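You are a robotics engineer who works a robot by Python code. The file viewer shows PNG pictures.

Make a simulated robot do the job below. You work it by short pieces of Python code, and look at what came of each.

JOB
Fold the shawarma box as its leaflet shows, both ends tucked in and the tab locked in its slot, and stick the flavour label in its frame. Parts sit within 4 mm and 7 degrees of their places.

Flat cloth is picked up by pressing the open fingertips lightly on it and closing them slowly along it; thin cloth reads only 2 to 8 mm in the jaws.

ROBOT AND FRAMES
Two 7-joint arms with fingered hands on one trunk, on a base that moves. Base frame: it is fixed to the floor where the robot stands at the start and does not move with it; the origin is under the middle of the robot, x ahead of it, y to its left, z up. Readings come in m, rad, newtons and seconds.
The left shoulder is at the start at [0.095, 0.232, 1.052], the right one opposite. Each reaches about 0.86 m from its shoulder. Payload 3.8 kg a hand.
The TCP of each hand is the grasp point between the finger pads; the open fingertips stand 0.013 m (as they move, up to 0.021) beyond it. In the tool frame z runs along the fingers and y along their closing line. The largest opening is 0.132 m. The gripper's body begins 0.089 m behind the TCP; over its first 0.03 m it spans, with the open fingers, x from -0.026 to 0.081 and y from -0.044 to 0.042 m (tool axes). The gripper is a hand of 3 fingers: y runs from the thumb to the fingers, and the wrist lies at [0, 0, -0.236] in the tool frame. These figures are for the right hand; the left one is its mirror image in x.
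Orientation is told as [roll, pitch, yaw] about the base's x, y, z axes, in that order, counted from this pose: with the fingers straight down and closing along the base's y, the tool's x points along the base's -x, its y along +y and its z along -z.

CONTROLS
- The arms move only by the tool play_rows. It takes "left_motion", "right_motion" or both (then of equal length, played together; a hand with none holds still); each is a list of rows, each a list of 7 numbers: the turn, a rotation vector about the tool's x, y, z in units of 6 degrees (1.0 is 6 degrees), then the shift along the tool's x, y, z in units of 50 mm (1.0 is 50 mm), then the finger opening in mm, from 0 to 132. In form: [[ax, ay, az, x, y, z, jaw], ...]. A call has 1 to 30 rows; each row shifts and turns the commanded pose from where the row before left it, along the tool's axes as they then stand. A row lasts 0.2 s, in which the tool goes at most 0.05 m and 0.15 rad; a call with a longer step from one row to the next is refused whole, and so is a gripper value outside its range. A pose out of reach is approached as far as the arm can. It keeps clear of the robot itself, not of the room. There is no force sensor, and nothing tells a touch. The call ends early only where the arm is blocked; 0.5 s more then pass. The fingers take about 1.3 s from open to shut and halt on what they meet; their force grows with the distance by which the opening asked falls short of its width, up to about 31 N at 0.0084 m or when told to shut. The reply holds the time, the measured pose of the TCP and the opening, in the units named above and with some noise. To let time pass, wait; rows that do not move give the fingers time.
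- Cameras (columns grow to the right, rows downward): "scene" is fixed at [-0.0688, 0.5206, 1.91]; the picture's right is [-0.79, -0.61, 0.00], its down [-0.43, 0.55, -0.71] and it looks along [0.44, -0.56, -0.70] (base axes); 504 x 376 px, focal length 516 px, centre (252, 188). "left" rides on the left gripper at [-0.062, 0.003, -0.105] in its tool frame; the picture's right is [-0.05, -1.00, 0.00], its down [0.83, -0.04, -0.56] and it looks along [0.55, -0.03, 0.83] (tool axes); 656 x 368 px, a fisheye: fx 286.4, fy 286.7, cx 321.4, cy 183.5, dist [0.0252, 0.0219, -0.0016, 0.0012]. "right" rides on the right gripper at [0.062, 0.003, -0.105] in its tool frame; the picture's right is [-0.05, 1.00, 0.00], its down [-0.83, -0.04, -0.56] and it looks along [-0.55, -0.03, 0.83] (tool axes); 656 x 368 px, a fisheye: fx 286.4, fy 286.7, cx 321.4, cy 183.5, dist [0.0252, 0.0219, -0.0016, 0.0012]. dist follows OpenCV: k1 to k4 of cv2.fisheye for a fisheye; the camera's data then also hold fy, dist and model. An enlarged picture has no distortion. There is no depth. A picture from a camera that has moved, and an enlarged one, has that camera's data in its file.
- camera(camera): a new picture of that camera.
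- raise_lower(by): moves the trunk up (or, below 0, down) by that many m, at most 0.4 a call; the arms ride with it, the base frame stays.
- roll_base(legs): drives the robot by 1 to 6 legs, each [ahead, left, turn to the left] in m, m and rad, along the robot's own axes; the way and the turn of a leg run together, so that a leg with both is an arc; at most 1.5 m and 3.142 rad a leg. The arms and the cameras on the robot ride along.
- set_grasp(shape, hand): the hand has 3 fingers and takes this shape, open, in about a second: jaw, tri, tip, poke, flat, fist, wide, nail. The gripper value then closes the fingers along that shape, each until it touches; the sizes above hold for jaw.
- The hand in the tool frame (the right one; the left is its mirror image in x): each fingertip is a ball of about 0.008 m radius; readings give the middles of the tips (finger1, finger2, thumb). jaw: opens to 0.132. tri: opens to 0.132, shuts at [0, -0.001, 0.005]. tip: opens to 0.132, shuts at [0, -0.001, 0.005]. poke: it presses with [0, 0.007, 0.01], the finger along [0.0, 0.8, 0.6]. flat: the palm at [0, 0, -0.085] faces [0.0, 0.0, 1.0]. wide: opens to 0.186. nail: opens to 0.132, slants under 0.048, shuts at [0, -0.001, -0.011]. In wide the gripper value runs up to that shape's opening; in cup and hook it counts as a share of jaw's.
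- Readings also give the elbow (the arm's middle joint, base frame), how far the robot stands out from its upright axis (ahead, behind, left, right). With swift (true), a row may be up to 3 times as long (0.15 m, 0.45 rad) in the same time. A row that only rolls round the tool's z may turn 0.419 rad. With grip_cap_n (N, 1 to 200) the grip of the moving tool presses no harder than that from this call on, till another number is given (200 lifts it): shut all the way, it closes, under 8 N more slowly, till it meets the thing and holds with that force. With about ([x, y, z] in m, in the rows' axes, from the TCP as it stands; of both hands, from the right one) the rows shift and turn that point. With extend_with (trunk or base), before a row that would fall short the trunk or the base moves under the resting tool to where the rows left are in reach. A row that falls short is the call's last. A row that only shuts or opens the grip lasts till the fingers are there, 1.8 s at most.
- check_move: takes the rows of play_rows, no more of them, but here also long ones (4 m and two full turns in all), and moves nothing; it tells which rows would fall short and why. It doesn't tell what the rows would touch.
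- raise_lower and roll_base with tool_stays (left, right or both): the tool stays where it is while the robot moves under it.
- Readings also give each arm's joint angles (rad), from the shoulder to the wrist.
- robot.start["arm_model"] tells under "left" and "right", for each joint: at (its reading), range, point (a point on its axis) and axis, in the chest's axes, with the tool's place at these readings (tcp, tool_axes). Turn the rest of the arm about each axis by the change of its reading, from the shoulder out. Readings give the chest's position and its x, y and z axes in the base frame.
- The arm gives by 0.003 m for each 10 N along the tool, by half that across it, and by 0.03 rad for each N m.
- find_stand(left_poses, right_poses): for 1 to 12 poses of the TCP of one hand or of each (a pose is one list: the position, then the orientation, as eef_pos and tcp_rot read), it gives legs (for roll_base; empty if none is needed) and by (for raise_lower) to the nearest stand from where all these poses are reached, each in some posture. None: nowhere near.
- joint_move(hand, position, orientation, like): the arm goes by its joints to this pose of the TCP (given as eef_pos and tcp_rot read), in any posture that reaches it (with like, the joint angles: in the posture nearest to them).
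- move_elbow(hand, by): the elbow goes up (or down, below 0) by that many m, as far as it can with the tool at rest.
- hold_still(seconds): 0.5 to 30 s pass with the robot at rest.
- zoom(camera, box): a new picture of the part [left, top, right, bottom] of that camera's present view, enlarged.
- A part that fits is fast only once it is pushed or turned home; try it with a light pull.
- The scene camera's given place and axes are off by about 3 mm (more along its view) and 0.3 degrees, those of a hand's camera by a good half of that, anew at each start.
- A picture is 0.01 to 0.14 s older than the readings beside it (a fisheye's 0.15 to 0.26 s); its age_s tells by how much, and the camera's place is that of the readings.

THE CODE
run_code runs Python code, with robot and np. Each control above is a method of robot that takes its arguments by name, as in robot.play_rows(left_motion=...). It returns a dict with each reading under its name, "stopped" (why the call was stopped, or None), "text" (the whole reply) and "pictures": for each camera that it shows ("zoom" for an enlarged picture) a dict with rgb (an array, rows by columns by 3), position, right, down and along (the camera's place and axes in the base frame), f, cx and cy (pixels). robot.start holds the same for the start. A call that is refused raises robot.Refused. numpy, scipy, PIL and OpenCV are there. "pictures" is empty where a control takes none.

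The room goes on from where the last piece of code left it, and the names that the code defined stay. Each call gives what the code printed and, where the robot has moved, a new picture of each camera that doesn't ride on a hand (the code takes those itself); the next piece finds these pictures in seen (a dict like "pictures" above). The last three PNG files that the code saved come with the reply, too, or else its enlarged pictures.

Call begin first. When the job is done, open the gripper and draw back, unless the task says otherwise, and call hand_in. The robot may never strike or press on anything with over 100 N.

Request:
begin()

```text
The code runs in /workdir/runs/start0.
time_s: 0.0
left_eef_pos: [0.438, -0.0385, 1.032]
left_tcp_rot: [0.0, 0.002, 0.0]
left_gripper_width: 0.1321
left_shape: jaw
left_fingertips: [[-0.0123, 0.0744, 0.0054], [0.0127, 0.0735, 0.0048], [-0.0009, -0.0748, 0.0039]]
left_joint angles: [2.426, 0.654, -1.147, 1.532, -1.189, 1.841, -0.063]
left_elbow: [0.3918, 0.241, 1.1835]
right_eef_pos: [0.2968, -0.4133, 1.0511]
right_tcp_rot: [-0.001, -0.001, 0.0]
right_gripper_width: 0.1317
right_shape: jaw
right_fingertips: [[0.0116, 0.0736, 0.0047], [-0.0123, 0.0741, 0.0052], [0.0009, -0.0753, 0.0043]]
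right_joint angles: [-1.054, 1.693, 2.206, 2.011, -1.007, 2.011, 2.197]
right_elbow: [0.0697, -0.5466, 1.1482]
trunk travel left (down, up): [-0.34, 0.142]
robot x, y, heading: [0.002, -0.0008, 0.002]
stands out: [0.525, 0.28, 0.312, 0.621]
chest position: [0.0483, -0.0003, 1.0392]
chest axes: [[0.8672, 0.0, -0.498], [0.0, 1.0, 0.0], [0.498, 0.0, 0.8672]]
at 0 s; pictures: scene
```

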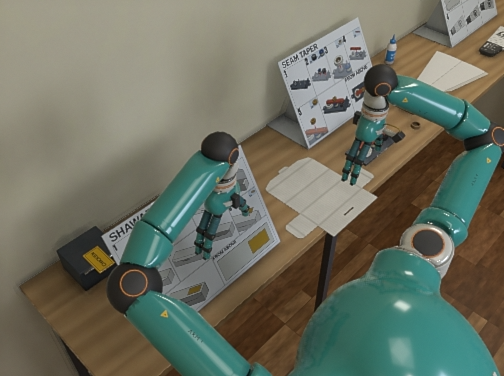

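```python
import numpy as np
from PIL import Image
print(robot.start.keys())
for k,v in robot.start.items():
    if k not in('pictures','text'): print(k,v)
def save(r,name,cam=None,scale=1):
    p=r['pictures']
    k=cam or list(p.keys())[0]
    im=Image.fromarray(p[k]['rgb'])
    if scale!=1: im=im.resize((int(im.width*scale),int(im.height*scale)),Image.LANCZOS)
    im.save(name)
    return p[k]
L=save(robot.camera(camera='left'),'l.png',scale=1.5)
R=save(robot.camera(camera='right'),'r.png',scale=1.5)
Z=save(robot.zoom(camera='scene',box=[230,130,410,265]),'z.png')
print({k:v for k,v in L.items() if k!='rgb'}); print({k:v for k,v in Z.items() if k!='rgb'},Z['rgb'].shape)
```

```text
dict_keys(['stopped', 'text', 'time_s', 'left_eef_pos', 'left_tcp_rot', 'left_gripper_width', 'left_shape', 'left_fingertips', 'left_joint angles', 'left_elbow', 'right_eef_pos', 'right_tcp_rot', 'right_gripper_width', 'right_shape', 'right_fingertips', 'right_joint angles', 'right_elbow', 'trunk travel left (down, up)', 'robot x, y, heading', 'stands out', 'chest position', 'chest axes', 'pictures', 'arm_model'])
stopped None
time_s 0.0
left_eef_pos [0.438, -0.0385, 1.032]
left_tcp_rot [0.0, 0.002, 0.0]
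left_gripper_width 0.1321
left_shape jaw
left_fingertips [[-0.0123, 0.0744, 0.0054], [0.0127, 0.0735, 0.0048], [-0.0009, -0.0748, 0.0039]]
left_joint angles [2.426, 0.654, -1.147, 1.532, -1.189, 1.841, -0.063]
left_elbow [0.3918, 0.241, 1.1835]
right_eef_pos [0.2968, -0.4133, 1.0511]
right_tcp_rot [-0.001, -0.001, 0.0]
right_gripper_width 0.1317
right_shape jaw
right_fingertips [[0.0116, 0.0736, 0.0047], [-0.0123, 0.0741, 0.0052], [0.0009, -0.0753, 0.0043]]
right_joint angles [-1.054, 1.693, 2.206, 2.011, -1.007, 2.011, 2.197]
right_elbow [0.0697, -0.5466, 1.1482]
trunk travel left (down, up) [-0.34, 0.142]
robot x, y, heading [0.002, -0.0008, 0.002]
stands out [0.525, 0.28, 0.312, 0.621]
chest position [0.0483, -0.0003, 1.0392]
chest axes [[0.8672, 0.0, -0.498], [0.0, 1.0, 0.0], [0.498, 0.0, 0.8672]]
arm_model {'left': {'at': [2.42636, 0.65415, -1.14633, 1.53257, -1.18839, 1.84185, -0.06318], 'range': [[-1.15192, 2.96706], [-0.40143, 2.56563], [-2.56563, 2.56563], [0.03491, 2.51327], [-2.86234, 2.86234], [-2.00713, 2.00713], [-3.00197, 3.00197]], 'point': [[0.02, 0.1739, 0.0], [0.0334, 0.2323, 0.0342], [0.0929, 0.2441, 0.1095], [0.2286, 0.2431, 0.2922], [0.2393, 0.1562, 0.34], [0.2231, -0.0384, 0.3932], [0.2505, -0.0384, 0.3455]], 'axis': [[0.0, -0.9553, -0.2955], [-0.755, -0.1938, 0.6265], [-0.6151, -0.1221, -0.779], [0.7816, -0.2242, -0.582], [0.08, 0.9615, -0.2629], [0.8656, 0.0638, 0.4967], [-0.4977, 0.0002, 0.8673]], 'slides': [False, False, False, False, False, False, False], 'tcp': [0.3407, -0.0384, 0.1883], 'tool_axes': [[-0.8673, -0.0007, -0.4977], [-0.0005, 1.0, -0.0005], [0.4977, -0.0002, -0.8673]]}, 'right': {'at': [-1.054, 1.69367, 2.20592, 2.01132, -1.00671, 2.00992, 2.19807], 'range': [[-1.15192, 2.96706], [-0.40143, 2.56563], [-2.56563, 2.56563], [0.03491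, 2.51327], [-2.86234, 2.86234], [-2.00713, 2.00713], [-3.00197, 3.00197]], 'point': [[0.02, -0.1739, 0.0], [0.0023, -0.2399, 0.0099], [-0.0125, -0.3333, 0.03], [-0.0354, -0.5474, 0.1037], [0.0058, -0.5209, 0.1906], [0.0915, -0.4133, 0.339], [0.1189, -0.4133, 0.2913]], 'axis': [[0.0, -0.9553, 0.2955], [-0.4941, 0.2569, 0.8306], [-0.1531, -0.9661, 0.2077], [-0.9055, 0.2214, 0.3621], [0.4233, 0.532, 0.7334], [-0.5096, 0.8091, -0.2927], [0.498, -0.0001, -0.8672]], 'slides': [False, False, False, False, False, False, False], 'tcp': [0.2092, -0.4133, 0.134], 'tool_axes': [[-0.8672, -0.0009, -0.498], [-0.0007, 1.0, -0.0005], [0.498, -0.0001, -0.8672]]}}
{'position': array([ 0.4999, -0.0343,  1.1362]), 'right': array([ 0.0517, -0.9986, -0.0012]), 'down': array([-0.8299, -0.0436,  0.5561]), 'along': array([-0.5554, -0.0277, -0.8311]), 'f': 286.4, 'cx': 321.4, 'cy': 183.5, 'fy': 286.7, 'dist': array([ 0.0252,  0.0219, -0.0016,  0.0012]), 'model': 'fisheye', 'age_s': 0.219}
{'position': array([-0.0688,  0.5206,  1.91  ]), 'right': array([-0.791 , -0.6118,  0.    ]), 'down': array([-0.4291,  0.5548, -0.7128]), 'along': array([ 0.4361, -0.5638, -0.7014]), 'f': 1438.6, 'cx': 62.6, 'cy': 161.5, 'age_s': 0.025} (376, 504, 3)
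at 0 s; pictures: l.png, r.png, z.png
```

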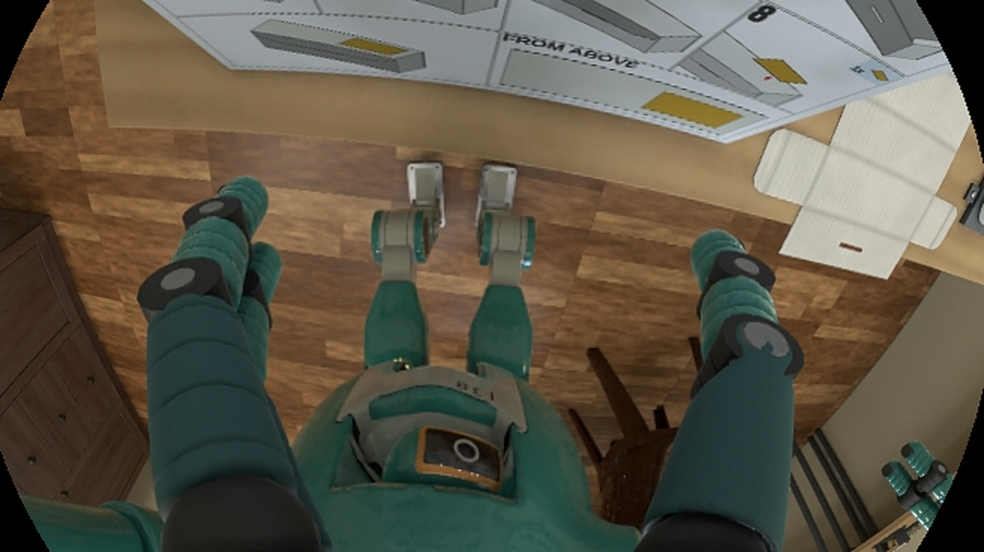

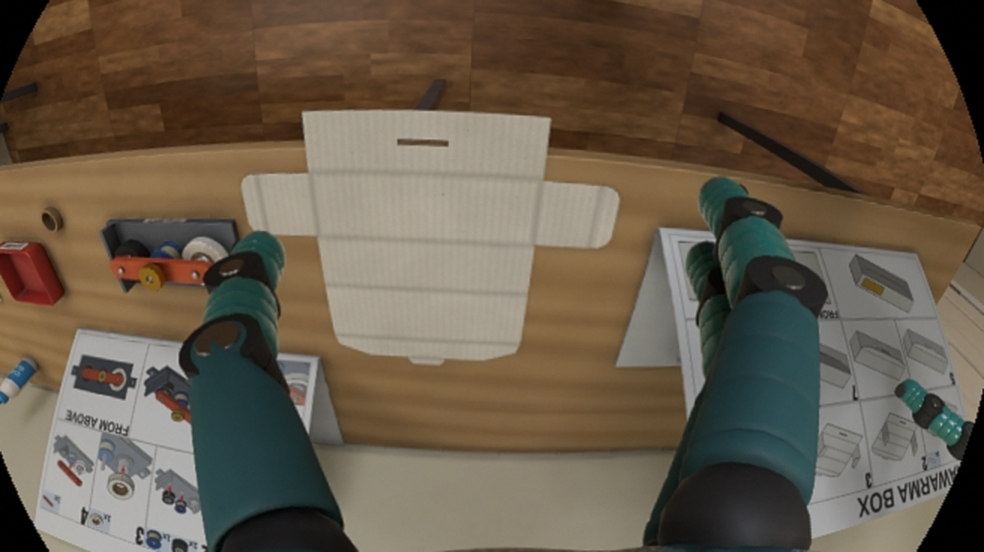

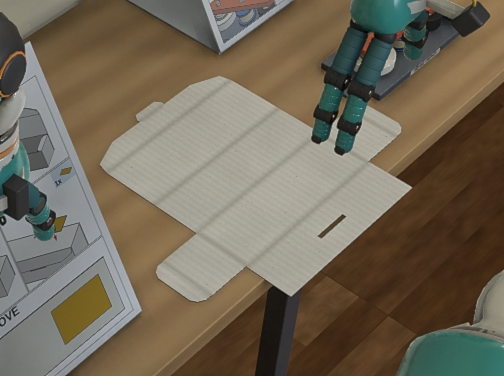

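```python
import time, cv2
from scipy.spatial.transform import Rotation as Ro, Slerp
np.set_printoptions(precision=4,suppress=True,linewidth=150)
R0=np.diag([-1.,1,-1])
def rpy2R(r): return Ro.from_euler('xyz',r).as_matrix()@R0
def R2rpy(R): return Ro.from_matrix(R@R0.T).as_euler('xyz')
S={'last':robot.start}
def upd(r):
    if 'left_eef_pos' in r: S['last']=r
    if r.get('stopped'): print('STOPPED:',r['stopped'])
    return r
def pose(h):
    r=S['last']; return np.array(r[h+'_eef_pos']),rpy2R(r[h+'_tcp_rot'])
JAW={'left':132,'right':132}
def show(h=None):
    r=S['last']
    for hh in ([h] if h else ['left','right']):
        print(hh,'pos',r[hh+'_eef_pos'],'rpy',np.round(np.degrees(r[hh+'_tcp_rot']),1),'w',r[hh+'_gripper_width'],'elb',r[hh+'_elbow'],'q',r[hh+'_joint angles'])
def seg(p0,R0_,p1,R1,step=0.03,rstep=0.12,n=None):
    ang=np.linalg.norm(Ro.from_matrix(R0_.T@R1).as_rotvec())
    if n is None: n=max(1,int(np.ceil(max(np.linalg.norm(p1-p0)/step,ang/rstep)-1e-6)))
    rv=Ro.from_matrix(R0_.T@R1).as_rotvec()
    return [(p0+(p1-p0)*i/n,R0_@Ro.from_rotvec(rv*i/n).as_matrix()) for i in range(1,n+1)]
def torows(p,R,path,jaw):
    rows=[]
    for i,w in enumerate(path):
        q,Q=w[0],w[1]
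        j=w[2] if len(w)>2 else jaw
        rows.append(list(Ro.from_matrix(R.T@Q).as_rotvec()/np.radians(6))+list(R.T@(q-p)/0.05)+[float(j)])
        p,R=q,Q
    return [[float(x) for x in r] for r in rows]
r=robot.check_move(left_motion=torows(*pose('left'),[(np.array([0.36,0.0,1.08]),rpy2R([0,-1.3,0]))],132))
print(r['text'])
```

```text
every row is in reach
left fingertips at the last pose, as now bent (base frame): [[0.368, 0.074, 1.091], [0.361, 0.074, 1.068], [0.364, -0.075, 1.08]]
at 0 s; pictures: scene
```

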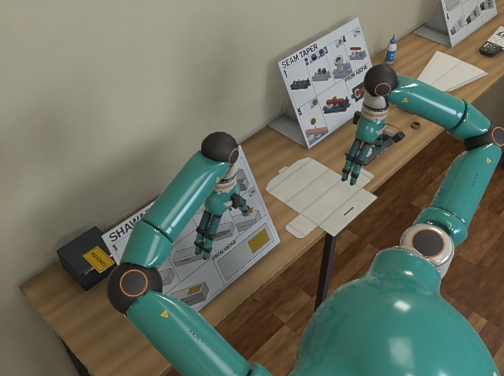

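```python
def ray(c,u,v):
    if c.get('model')=='fisheye':
        K=np.array([[c['f'],0,c['cx']],[0,c['fy'],c['cy']],[0,0,1]])
        xd=np.array([(u-c['cx'])/c['f'],(v-c['cy'])/c['fy']]); td=np.linalg.norm(xd); k=c['dist']; t=td
        for _ in range(20):
            t=t-(t*(1+k[0]*t**2+k[1]*t**4+k[2]*t**6+k[3]*t**8)-td)/(1+3*k[0]*t**2+5*k[1]*t**4+7*k[2]*t**6+9*k[3]*t**8)
        d=np.r_[xd/max(td,1e-9)*np.sin(t),np.cos(t)]
    else: d=np.array([(u-c['cx'])/c['f'],(v-c['cy'])/c['f'],1])
    d=d[0]*c['right']+d[1]*c['down']+d[2]*c['along']
    return np.array(c['position']),d/np.linalg.norm(d)
def proj(c,P):
    P=np.atleast_2d(P)-c['position']; X=np.c_[P@c['right'],P@c['down'],P@c['along']]
    if c.get('model')=='fisheye':
        r=np.hypot(X[:,0],X[:,1]); t=np.arctan2(r,X[:,2]); k=c['dist']
        td=t*(1+k[0]*t**2+k[1]*t**4+k[2]*t**6+k[3]*t**8)
        return np.c_[c['cx']+c['f']*td*X[:,0]/r,c['cy']+c['fy']*td*X[:,1]/r]
    return np.c_[c['cx']+c['f']*X[:,0]/X[:,2],c['cy']+c['f']*X[:,1]/X[:,2]]
def tri(*obs):
    A=np.zeros((3,3));b=np.zeros(3);rs=[ray(*o) for o in obs]
    for o,d in rs:
        M=np.eye(3)-np.outer(d,d);A+=M;b+=M@o
    P=np.linalg.solve(A,b)
    return P,[round(float(np.linalg.norm(np.cross(P-o,d))),4) for o,d in rs]
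def onz(c,u,v,z):
    o,d=ray(c,u,v); return o+d*(z-o[2])/d[2]
print(tri((Z,290,295),(R,551/1.5,118/1.5),(L,779/1.5,252/1.5)))
print(tri((Z,411,187),(R,303/1.5,112/1.5),(L,888/1.5,279/1.5)))
print(tri((Z,141,311),(R,659/1.5,228/1.5),(L,724/1.5,143/1.5)))
sc=robot.start['pictures']['scene']
print(tri((sc,100,238),(R,985/1.5,480/1.5)))
def go(h,p=None,R=None,jaw=None,step=0.03,rstep=0.12,n=None,via=None,**kw):
    p0,Q0=pose(h)
    if jaw is not None: JAW[h]=jaw
    path=[];a,A=p0,Q0
    for (q,Q) in (via or [])+[(p,R)]:
        q=a if q is None else np.array(q,float); Q=A if Q is None else Q
        path+=seg(a,A,q,Q,step,rstep,n); a,A=q,Q
    rows=torows(p0,Q0,path,JAW[h])
    for i in range(0,len(rows),30):
        r=upd(robot.play_rows(**{h+'_motion':rows[i:i+30]},**kw))
        if r['stopped']: break
    e=pose(h); print(h,'err',e[0]-a,round(np.degrees(np.linalg.norm(Ro.from_matrix(e[1].T@A).as_rotvec())),2))
    return r
r=go('left',[0.33,0.42,1.1],rpy2R([0,0,0]),via=[([0.38,-0.03,1.1],None)])
print(r['text'])
Z=save(robot.zoom(camera='scene',box=[90,130,300,320]),'z.png',scale=2)
```

```text
(array([ 0.3209, -0.3574,  0.8012]), [0.0022, 0.0023, 0.001])
(array([ 0.2977, -0.5678,  0.8022]), [0.0011, 0.0015, 0.0006])
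(array([ 0.426 , -0.2475,  0.8039]), [0.0021, 0.0013, 0.0012])
(array([0.614 , 0.1614, 1.0692]), [0.0016, 0.0016])
left err [ 0.0128 -0.1138  0.0008] 0.16
time_s: 3.6
left_eef_pos: [0.3428, 0.3062, 1.1008]
left_tcp_rot: [-0.002, 0.002, 0.0]
left_gripper_width: 0.1321
left_shape: jaw
left_fingertips: [[-0.0123, 0.0744, 0.0054], [0.0127, 0.0735, 0.0048], [-0.0009, -0.0748, 0.0039]]
left_joint angles: [2.971, 1.742, -1.658, 2.012, -0.864, 2.011, -0.581]
left_elbow: [0.1812, 0.5104, 1.1907]
left hand out of reach, approached as far as the arm can: row 16 (row 16: joint 1, 6 at its end (1 is at the shoulder); short by 0.029 m and 0.0 rad)
right_eef_pos: [0.2967, -0.4136, 1.051]
right_tcp_rot: [-0.001, -0.001, 0.0]
right_gripper_width: 0.1317
right_shape: jaw
right_fingertips: [[0.0116, 0.0736, 0.0047], [-0.0123, 0.0741, 0.0052], [0.0009, -0.0753, 0.0043]]
right_joint angles: [-1.054, 1.693, 2.206, 2.012, -1.007, 2.011, 2.197]
right_elbow: [0.0697, -0.5466, 1.1482]
left joints allow a turn about the tool's z of: [2.269, -3.491]
trunk travel left (down, up): [-0.34, 0.142]
robot x, y, heading: [0.002, -0.0008, 0.002]
stands out: [0.43, 0.28, 0.582, 0.621]
chest position: [0.0483, -0.0005, 1.0392]
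chest axes: [[0.8672, 0.0001, -0.4979], [0.0, 1.0, 0.0002], [0.4979, -0.0002, 0.8672]]
at 4 s; pictures: scene, z.png
```

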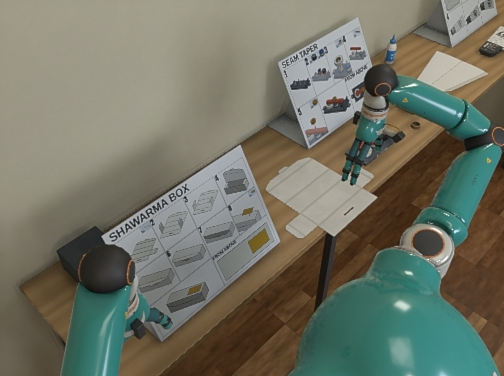

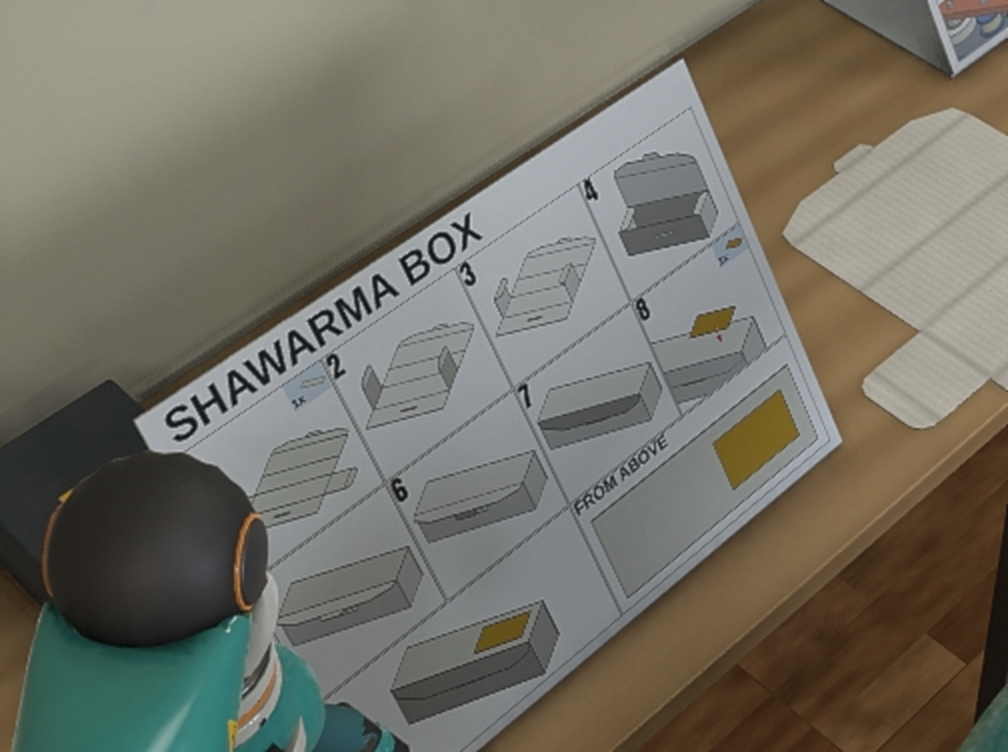

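```python
print(tri((Z,682/2,59/2),(R,919/1.5,252/1.5)))
def rectify(c,O,U,V,w,h):
    # O origin, U,V full extent vectors
    uu,vv=np.meshgrid((np.arange(w)+.5)/w,(np.arange(h)+.5)/h)
    P=O+uu.reshape(-1,1)*U+vv.reshape(-1,1)*V
    px=proj(c,P).astype(np.float32)
    return cv2.remap(c['rgb'],px[:,0].reshape(h,w),px[:,1].reshape(h,w),cv2.INTER_CUBIC)
r=go('right',[0.36,-0.05,1.06],rpy2R([0,-0.25,0]))
show()
R=save(robot.camera(camera='right'),'r.png',scale=1.5)
```

```text
(array([ 0.4147, -0.1837,  1.0889]), [0.1143, 0.1143])
right err [-0.0107 -0.0557 -0.0013] 2.41
left pos [0.3427, 0.3059, 1.1009] rpy [0.  0.1 0. ] w 0.1321 elb [0.1792, 0.5105, 1.1925] q [2.967, 1.742, -1.656, 2.014, -0.866, 2.009, -0.581]
right pos [0.3493, -0.1057, 1.0587] rpy [ -0.2 -11.9   0.1] w 0.1317 elb [0.2402, -0.3977, 1.2566] q [-0.202, 2.562, 1.562, 2.037, -0.927, 1.592, 3.005]
at 6 s; pictures: scene, r.png
```

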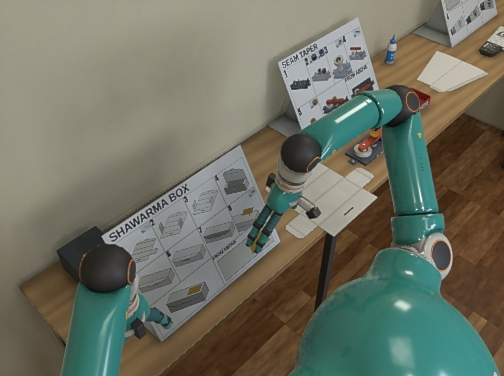

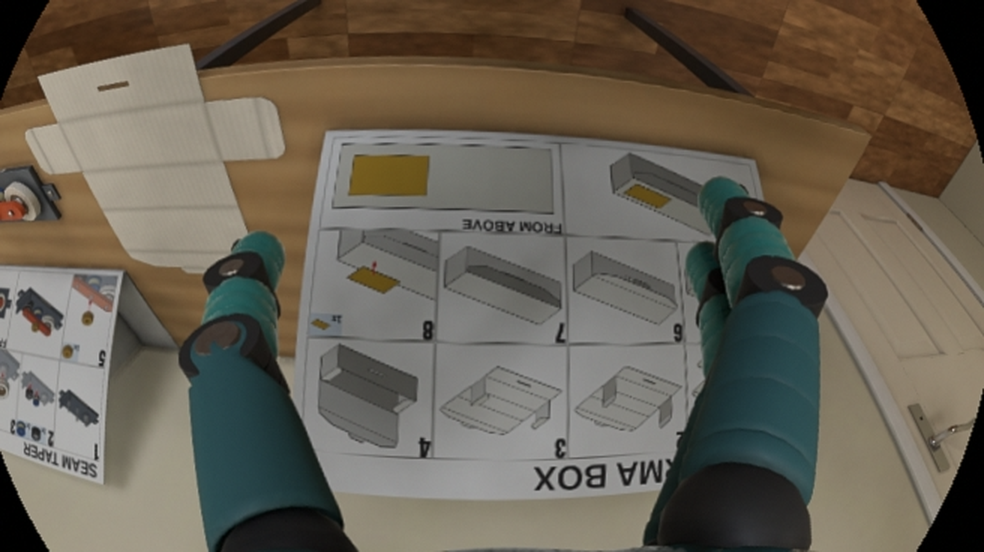

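```python
def zm(cam,box):
    return robot.zoom(camera=cam,box=[int(b) for b in box])['pictures']['zoom']
def mont(ims,name,cols=2,rot=False):
    ims=[np.rot90(i,2) if rot else i for i in ims]
    h=max(i.shape[0] for i in ims);w=max(i.shape[1] for i in ims)
    rows=-(-len(ims)//cols)
    M=np.zeros((rows*h,cols*w,3),np.uint8)
    for k,i in enumerate(ims): M[k//cols*h:k//cols*h+i.shape[0],k%cols*w:k%cols*w+i.shape[1]]=i
    Image.fromarray(M).save(name)
bs=[[360,230,480,310],[270,230,390,310],[190,222,310,308],[360,152,480,226],[270,152,390,226],[190,150,310,230]]
zs=[zm('right',b) for b in bs]
print([z['rgb'].shape for z in zs])
mont([z['rgb'] for z in zs],'a.png',rot=True)
zs2=[zm('right',b) for b in [[205,80,385,160],[370,85,510,165]]]
mont([z['rgb'] for z in zs2],'b.png',rot=True)
```

```text
[(656, 656, 3), (656, 656, 3), (656, 656, 3), (656, 656, 3), (656, 656, 3), (656, 656, 3)]
at 6 s; pictures: a.png, b.png
```

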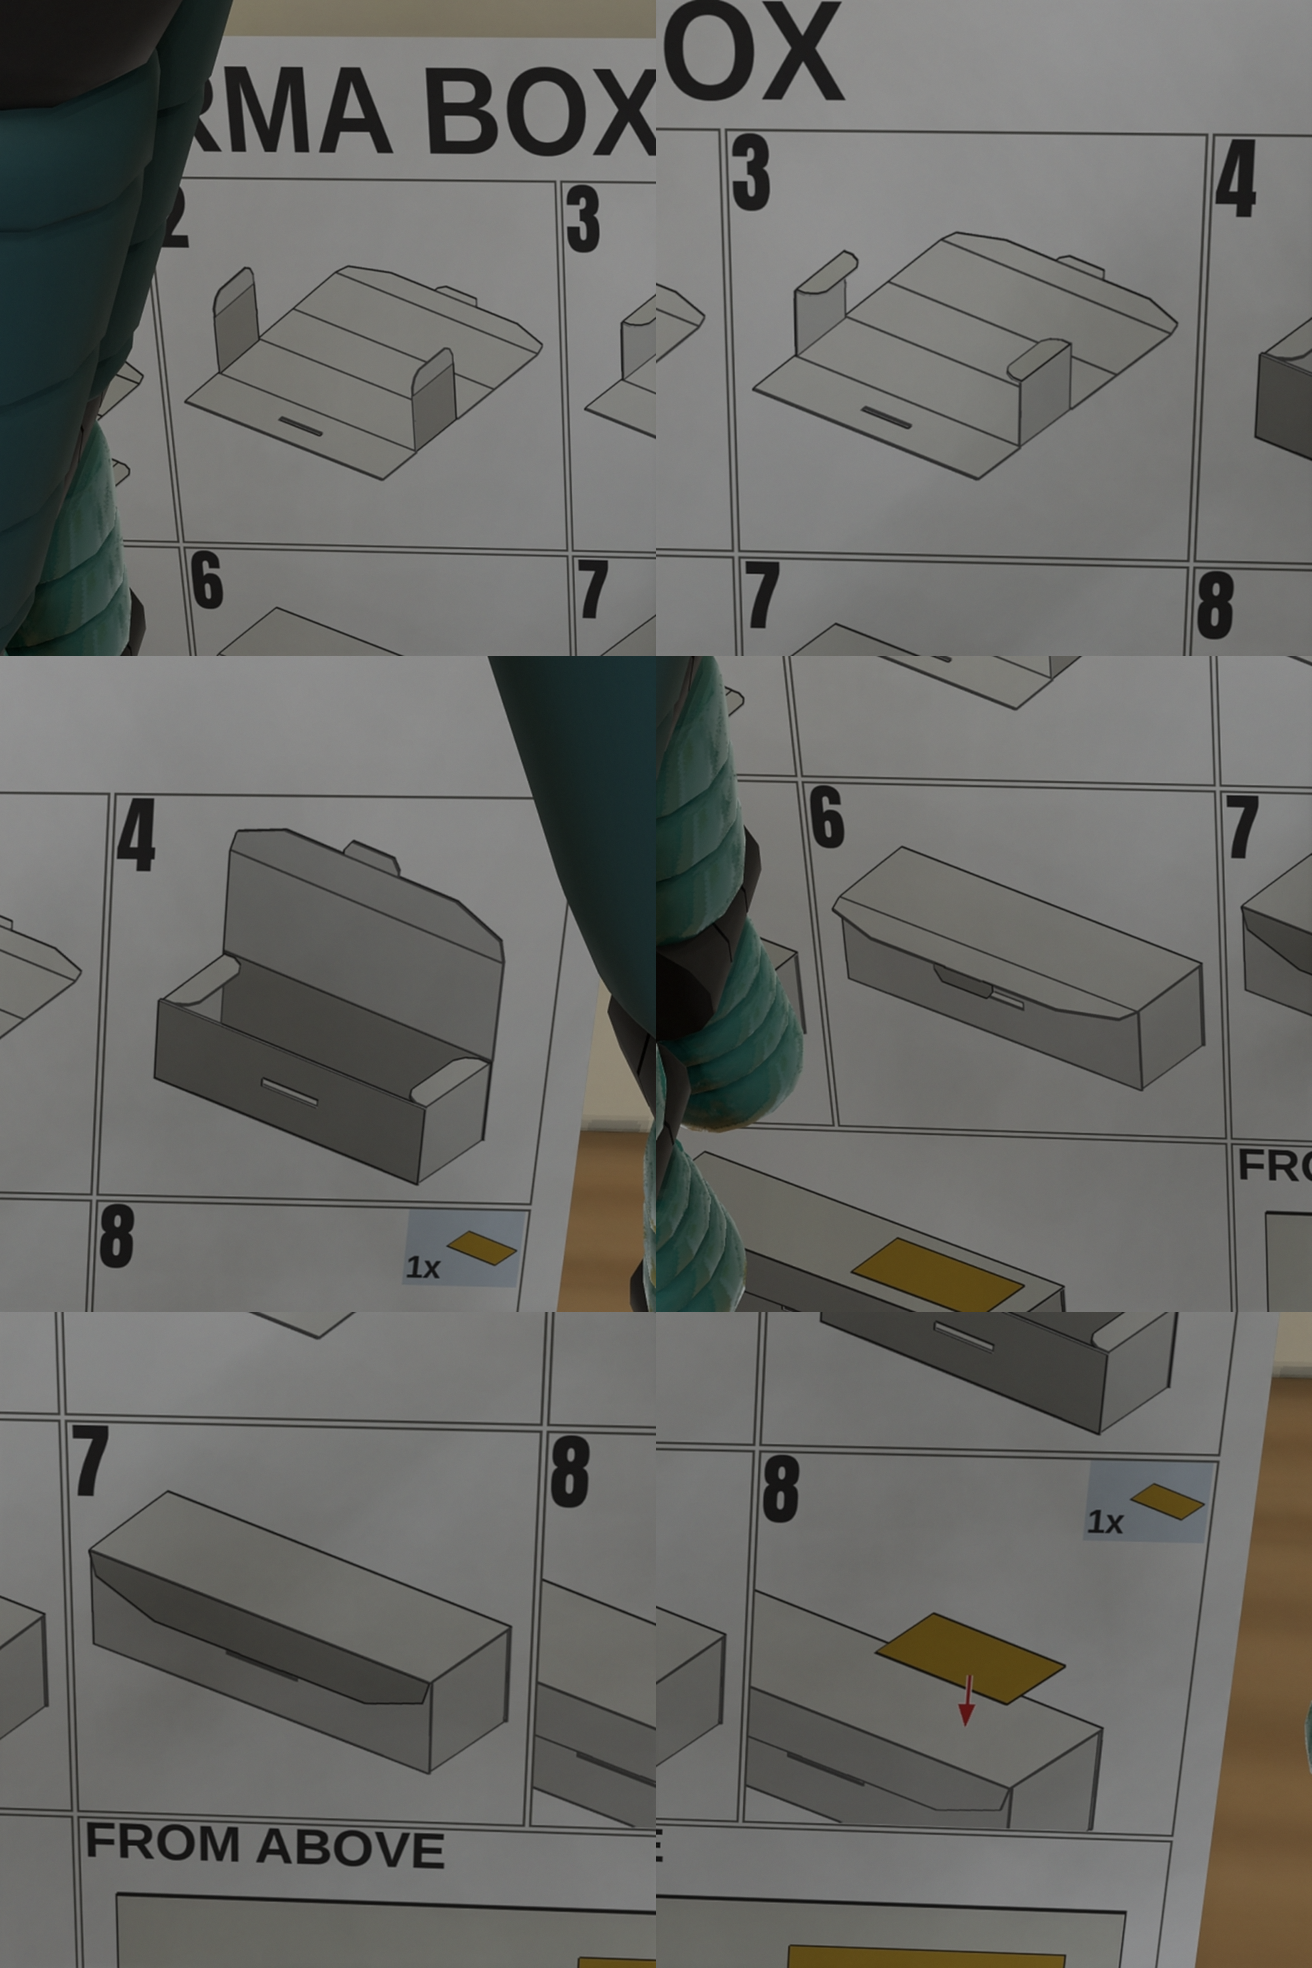

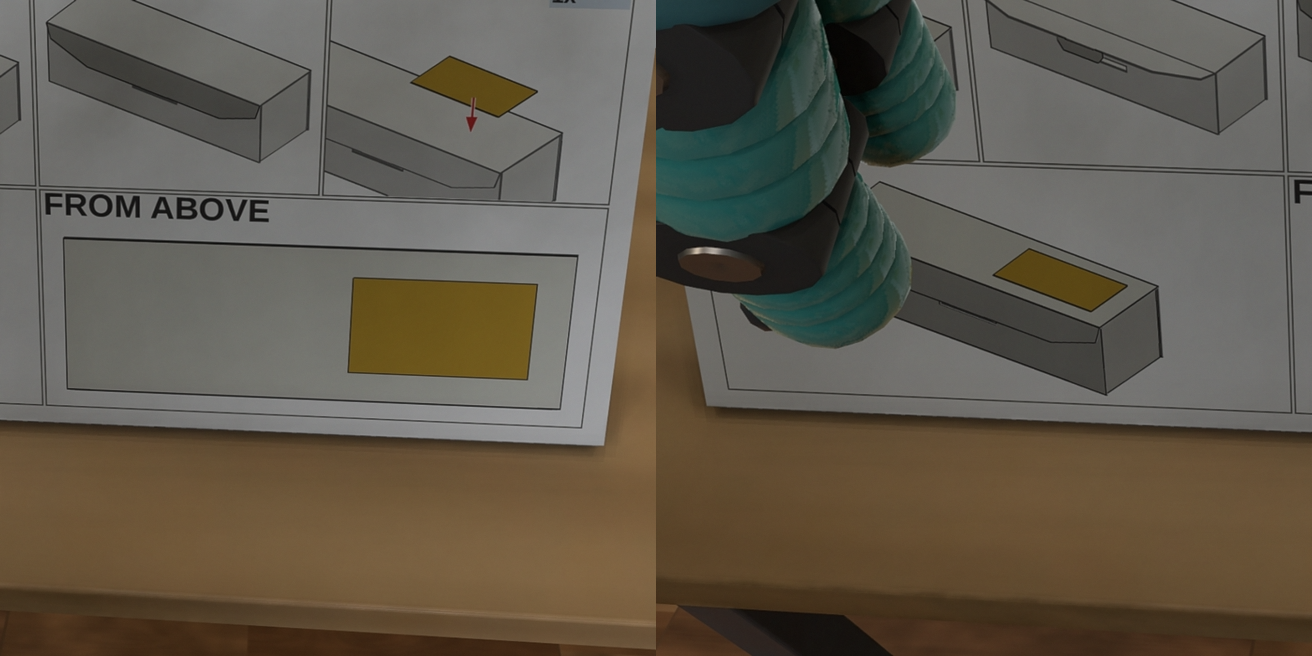

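```python
zs=[zm('scene',b) for b in [[115,225,199,288],[130,258,214,321]]]
mont([z['rgb'] for z in zs],'a.png')
r=go('left',[0.42,0.25,1.12],rpy2R([0,-0.8,0]))
show('left')
L=save(robot.camera(camera='left'),'l.png',scale=1.5)
```

```text
left err [-0.0028  0.001   0.0011] 0.46
left pos [0.4172, 0.251, 1.1211] rpy [ -0.1 -46.2   0.3] w 0.1321 elb [0.1808, 0.5218, 1.1723] q [2.628, 1.778, -1.115, 2.414, -1.417, 1.649, -0.333]
at 8 s; pictures: scene, a.png, l.png
```

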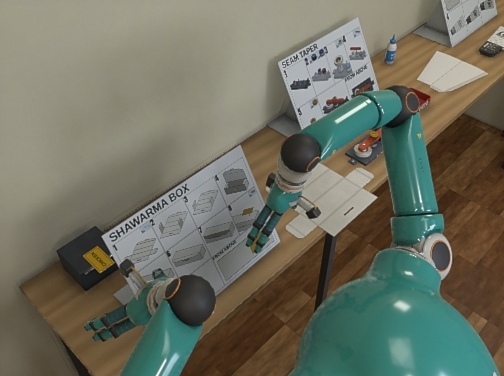

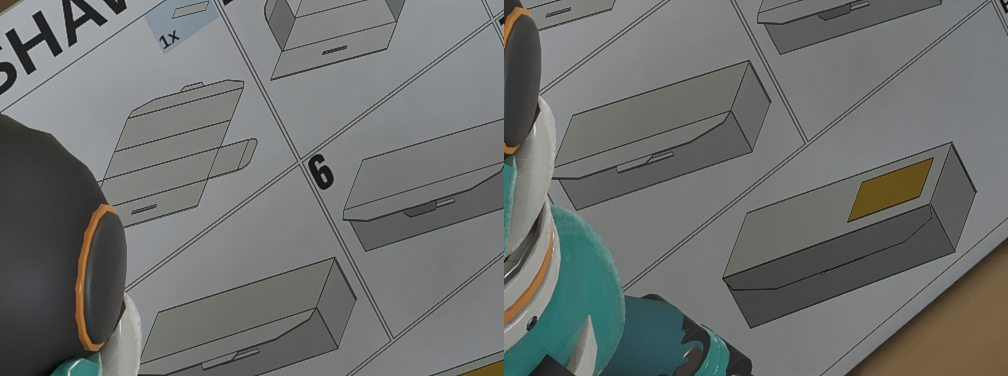

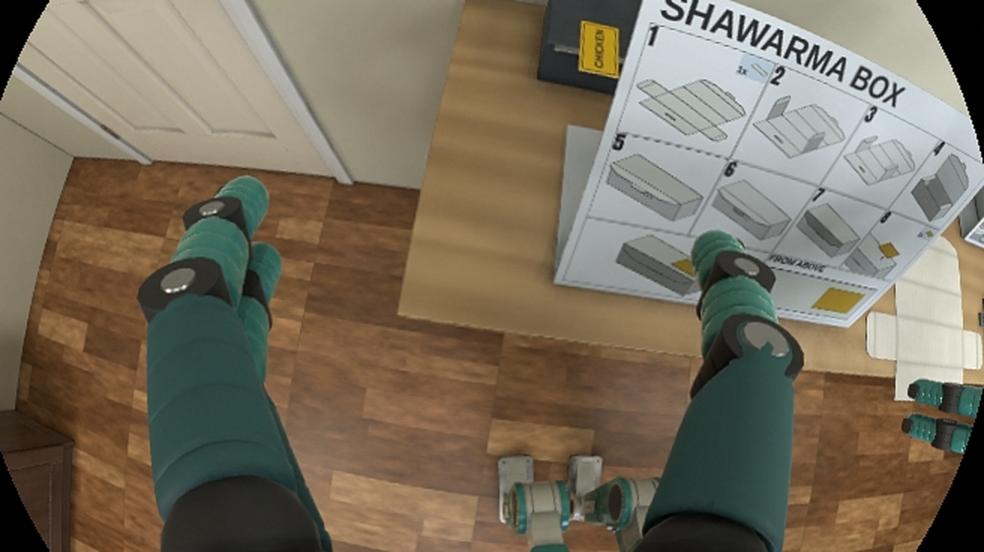

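```python
zs=[zm('left',b) for b in [[345,0,435,75],[415,25,515,105],[395,85,490,160]]]+[zm('scene',[50,220,134,290])]
mont([z['rgb'] for z in zs],'a.png')
D1=zs[0];D2=zs[3]
```

```text
at 8 s; pictures: a.png
```

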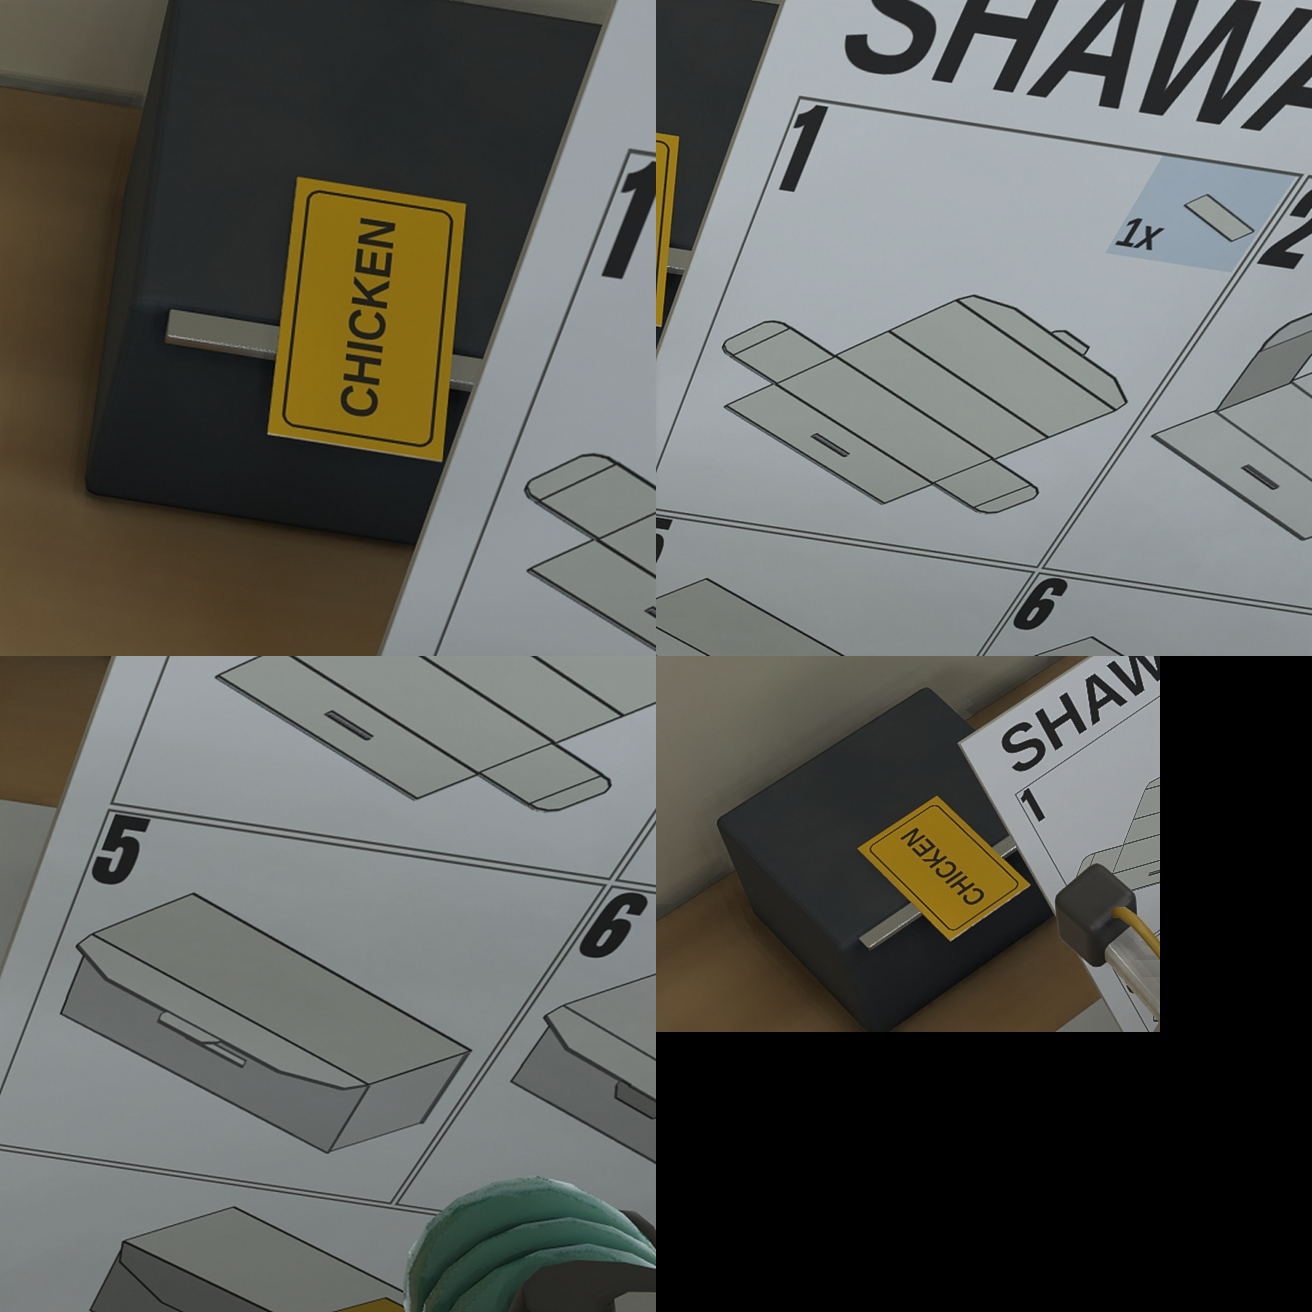

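```python
lab=[]
for a,b in [((297,177),(858,848)),((466,204),(937,796)),((442,460),(1030,885)),((268,434),(950,941))]:
    P,e=tri((D1,*a),(D2,b[0]-656,b[1]-656)); lab.append(P); print(P,e)
lab=np.array(lab); print(np.linalg.norm(lab-np.roll(lab,1,0),axis=1))
print('bar',tri((D1,166,340),(D2,868-656,948-656)))
print('leaflet TL',tri((D2,958-656,743-656),(R,0,0)) if 0 else '')
print('leaflet BL',onz(L,555/1.5,284/1.5,0.802),'BR',onz(L,849/1.5,327/1.5,0.802),'back',onz(L,567/1.5,125/1.5,0.802))
print('leaflet TR',tri((Z,682/2,59/2),(R,325/1.5,492/1.5)))
print('table corner',onz(L,398/1.5,314/1.5,0.8),onz(L,690/1.5,356/1.5,0.8))
r=go('right',[0.36,-0.46,1.0],rpy2R([0,0,0]),via=[([0.33,-0.35,1.06],rpy2R([0,0,0]))])
show()
R=save(robot.camera(camera='right'),'r.png',scale=1.5)
```

```text
[0.7268 0.157  0.9219] [0.0024, 0.0024]
[0.7132 0.1209 0.9317] [0.0012, 0.0012]
[0.616  0.1434 0.9674] [0.0009, 0.0009]
[0.6533 0.1662 0.9253] [0.0031, 0.0031]
[0.0742 0.0398 0.1059 0.0606]
bar (array([0.693 , 0.1843, 0.9066]), [0.0032, 0.0032])
leaflet TL 
leaflet BL [0.478  0.1653 0.802 ] BR [ 0.4362 -0.2565  0.802 ] back [0.6733 0.1476 0.802 ]
leaflet TR (array([ 0.565 , -0.2387,  1.0763]), [0.0109, 0.0109])
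table corner [0.4392 0.3271 0.8   ] [0.4037 0.0079 0.8   ]
right err [-0.0283  0.1148  0.0598] 0.63
left pos [0.4172, 0.2514, 1.121] rpy [ -0.2 -46.1   0.3] w 0.1321 elb [0.1795, 0.5217, 1.1755] q [2.627, 1.782, -1.117, 2.414, -1.415, 1.648, -0.335]
right pos [0.3317, -0.3452, 1.0598] rpy [ 0.2 -0.5 -0.3] w 0.1317 elb [0.144, -0.5298, 1.1508] q [-0.106, 1.948, 1.367, 1.986, -0.939, 2.012, 2.459]
at 11 s; pictures: scene, r.png
```

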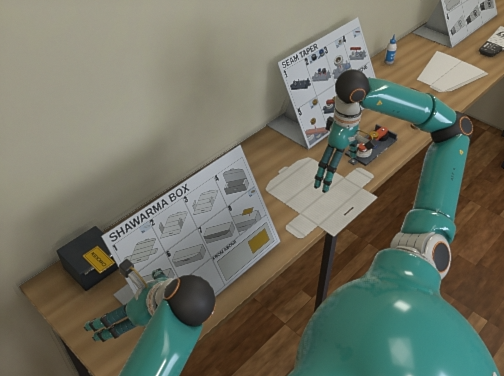

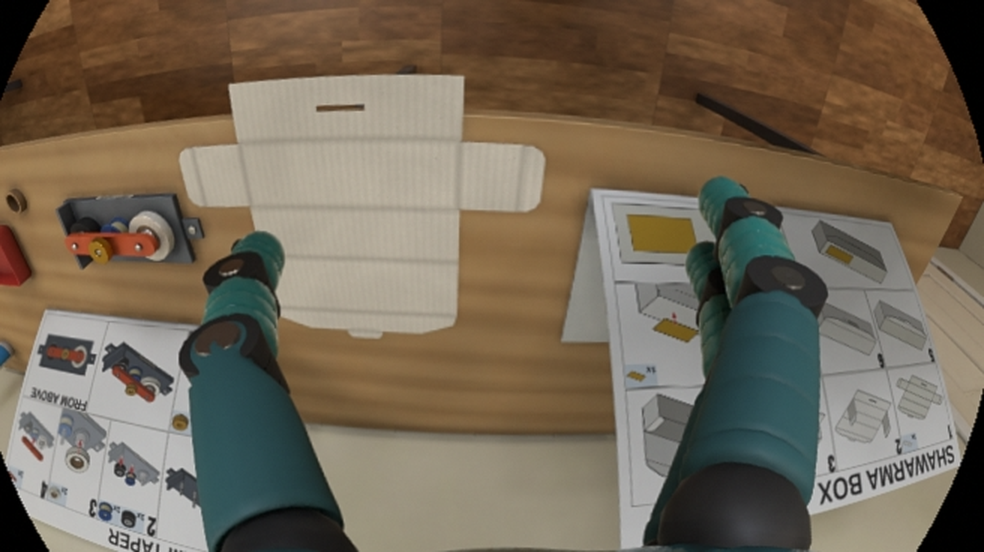

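```python
r=go('left',[0.40,0.05,1.08],rpy2R([0,0,0]))
L=save(robot.camera(camera='left'),'l.png',scale=1.5)
im=rectify(L,np.array([0.9,1.0,0]),np.array([0,-2.4,0]),np.array([-2.2,0,0]),960,880)
for x in np.arange(-1.2,0.9,0.2): cv2.line(im,(0,int((0.9-x)*400)),(960,int((0.9-x)*400)),(255,255,0) if abs(x)<1e-6 else (120,120,120),1)
for y in np.arange(-1.4,1.0,0.2): cv2.line(im,(int((1-y)*400),0),(int((1-y)*400),880),(255,255,0) if abs(y)<1e-6 else (120,120,120),1)
Image.fromarray(im).save('a.png')
```

```text
left err [ 0.0022  0.0004 -0.0001] 0.13
at 13 s; pictures: scene, l.png, a.png
```

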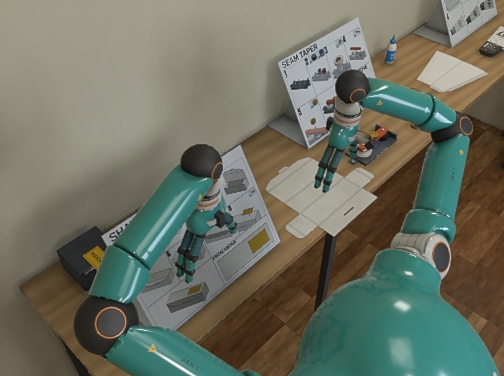

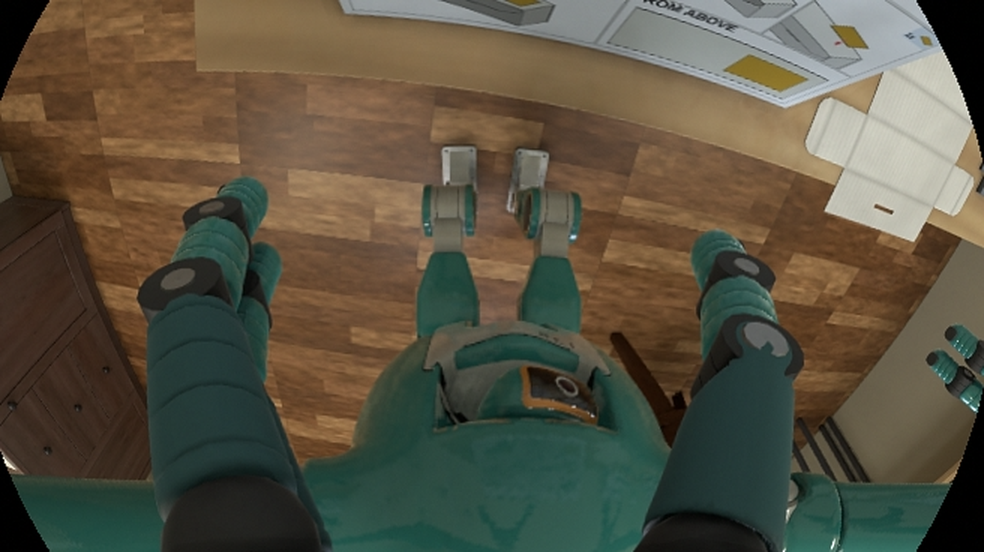

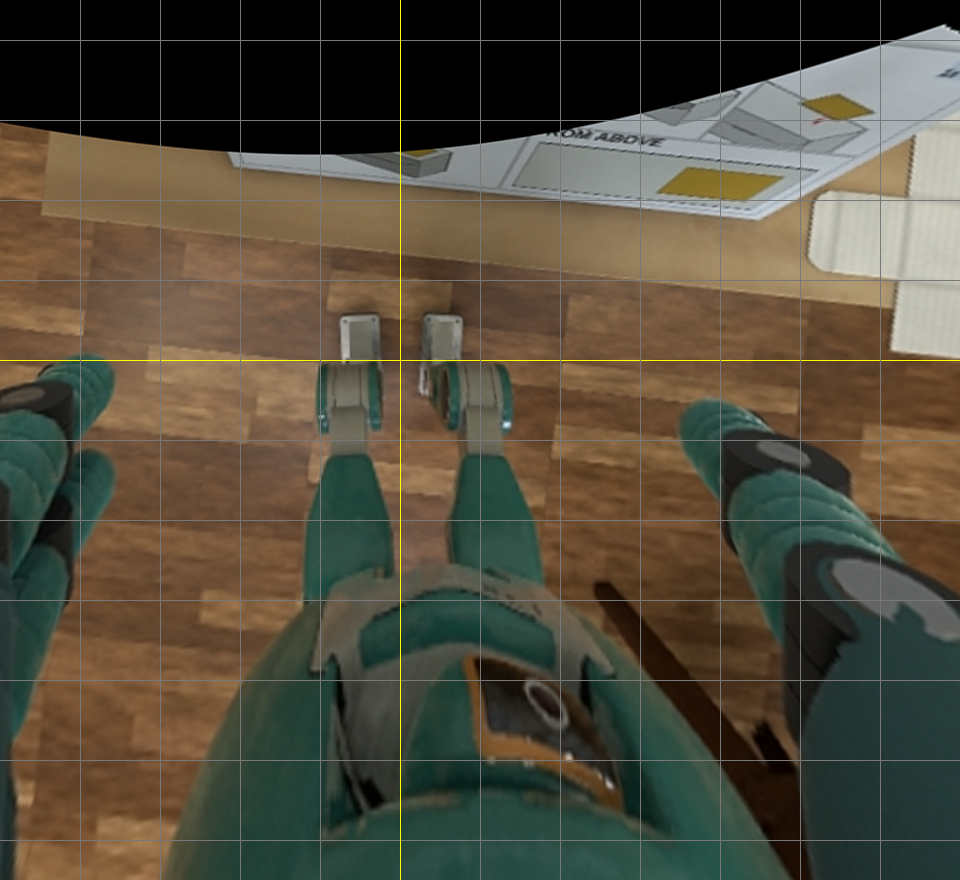

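```python
Zr=zm('right',[105,35,380,240])
print(Zr['f'],Zr['rgb'].shape)
Zs=zm('scene',[258,148,388,245])
def topview(c,z,x0,x1,y0,y1,res=2500,grid=0.02,frame=None):
    # picture: up=+x, left=+y
    w=int((y1-y0)*res);h=int((x1-x0)*res)
    O,ex,ey=(np.zeros(3),np.array([1.,0,0]),np.array([0,1.,0])) if frame is None else frame
    im=rectify(c,O+ex*x1+ey*y1+np.array([0,0,z]),-ey*(y1-y0),-ex*(x1-x0),w,h).copy()
    if grid:
        for x in np.arange(np.ceil(x0/grid)*grid,x1,grid):
            v=int((x1-x)*res); cv2.line(im,(0,v),(8,v),(255,255,0),1); cv2.putText(im,'%d'%round(x*1000),(10,v+4),0,0.35,(255,255,0),1)
        for y in np.arange(np.ceil(y0/grid)*grid,y1,grid):
            u=int((y1-y)*res); cv2.line(im,(u,0),(u,8),(255,255,0),1); cv2.putText(im,'%d'%round(y*1000),(u-12,20),0,0.35,(255,255,0),1)
    return im
Image.fromarray(topview(Zr,0.802,0.27,0.63,-0.70,-0.24)).save('a.png')
Image.fromarray(topview(Zs,0.802,0.27,0.63,-0.70,-0.24)).save('b.png')
```

```text
530.1 (656, 656, 3)
at 13 s; pictures: a.png, b.png
```

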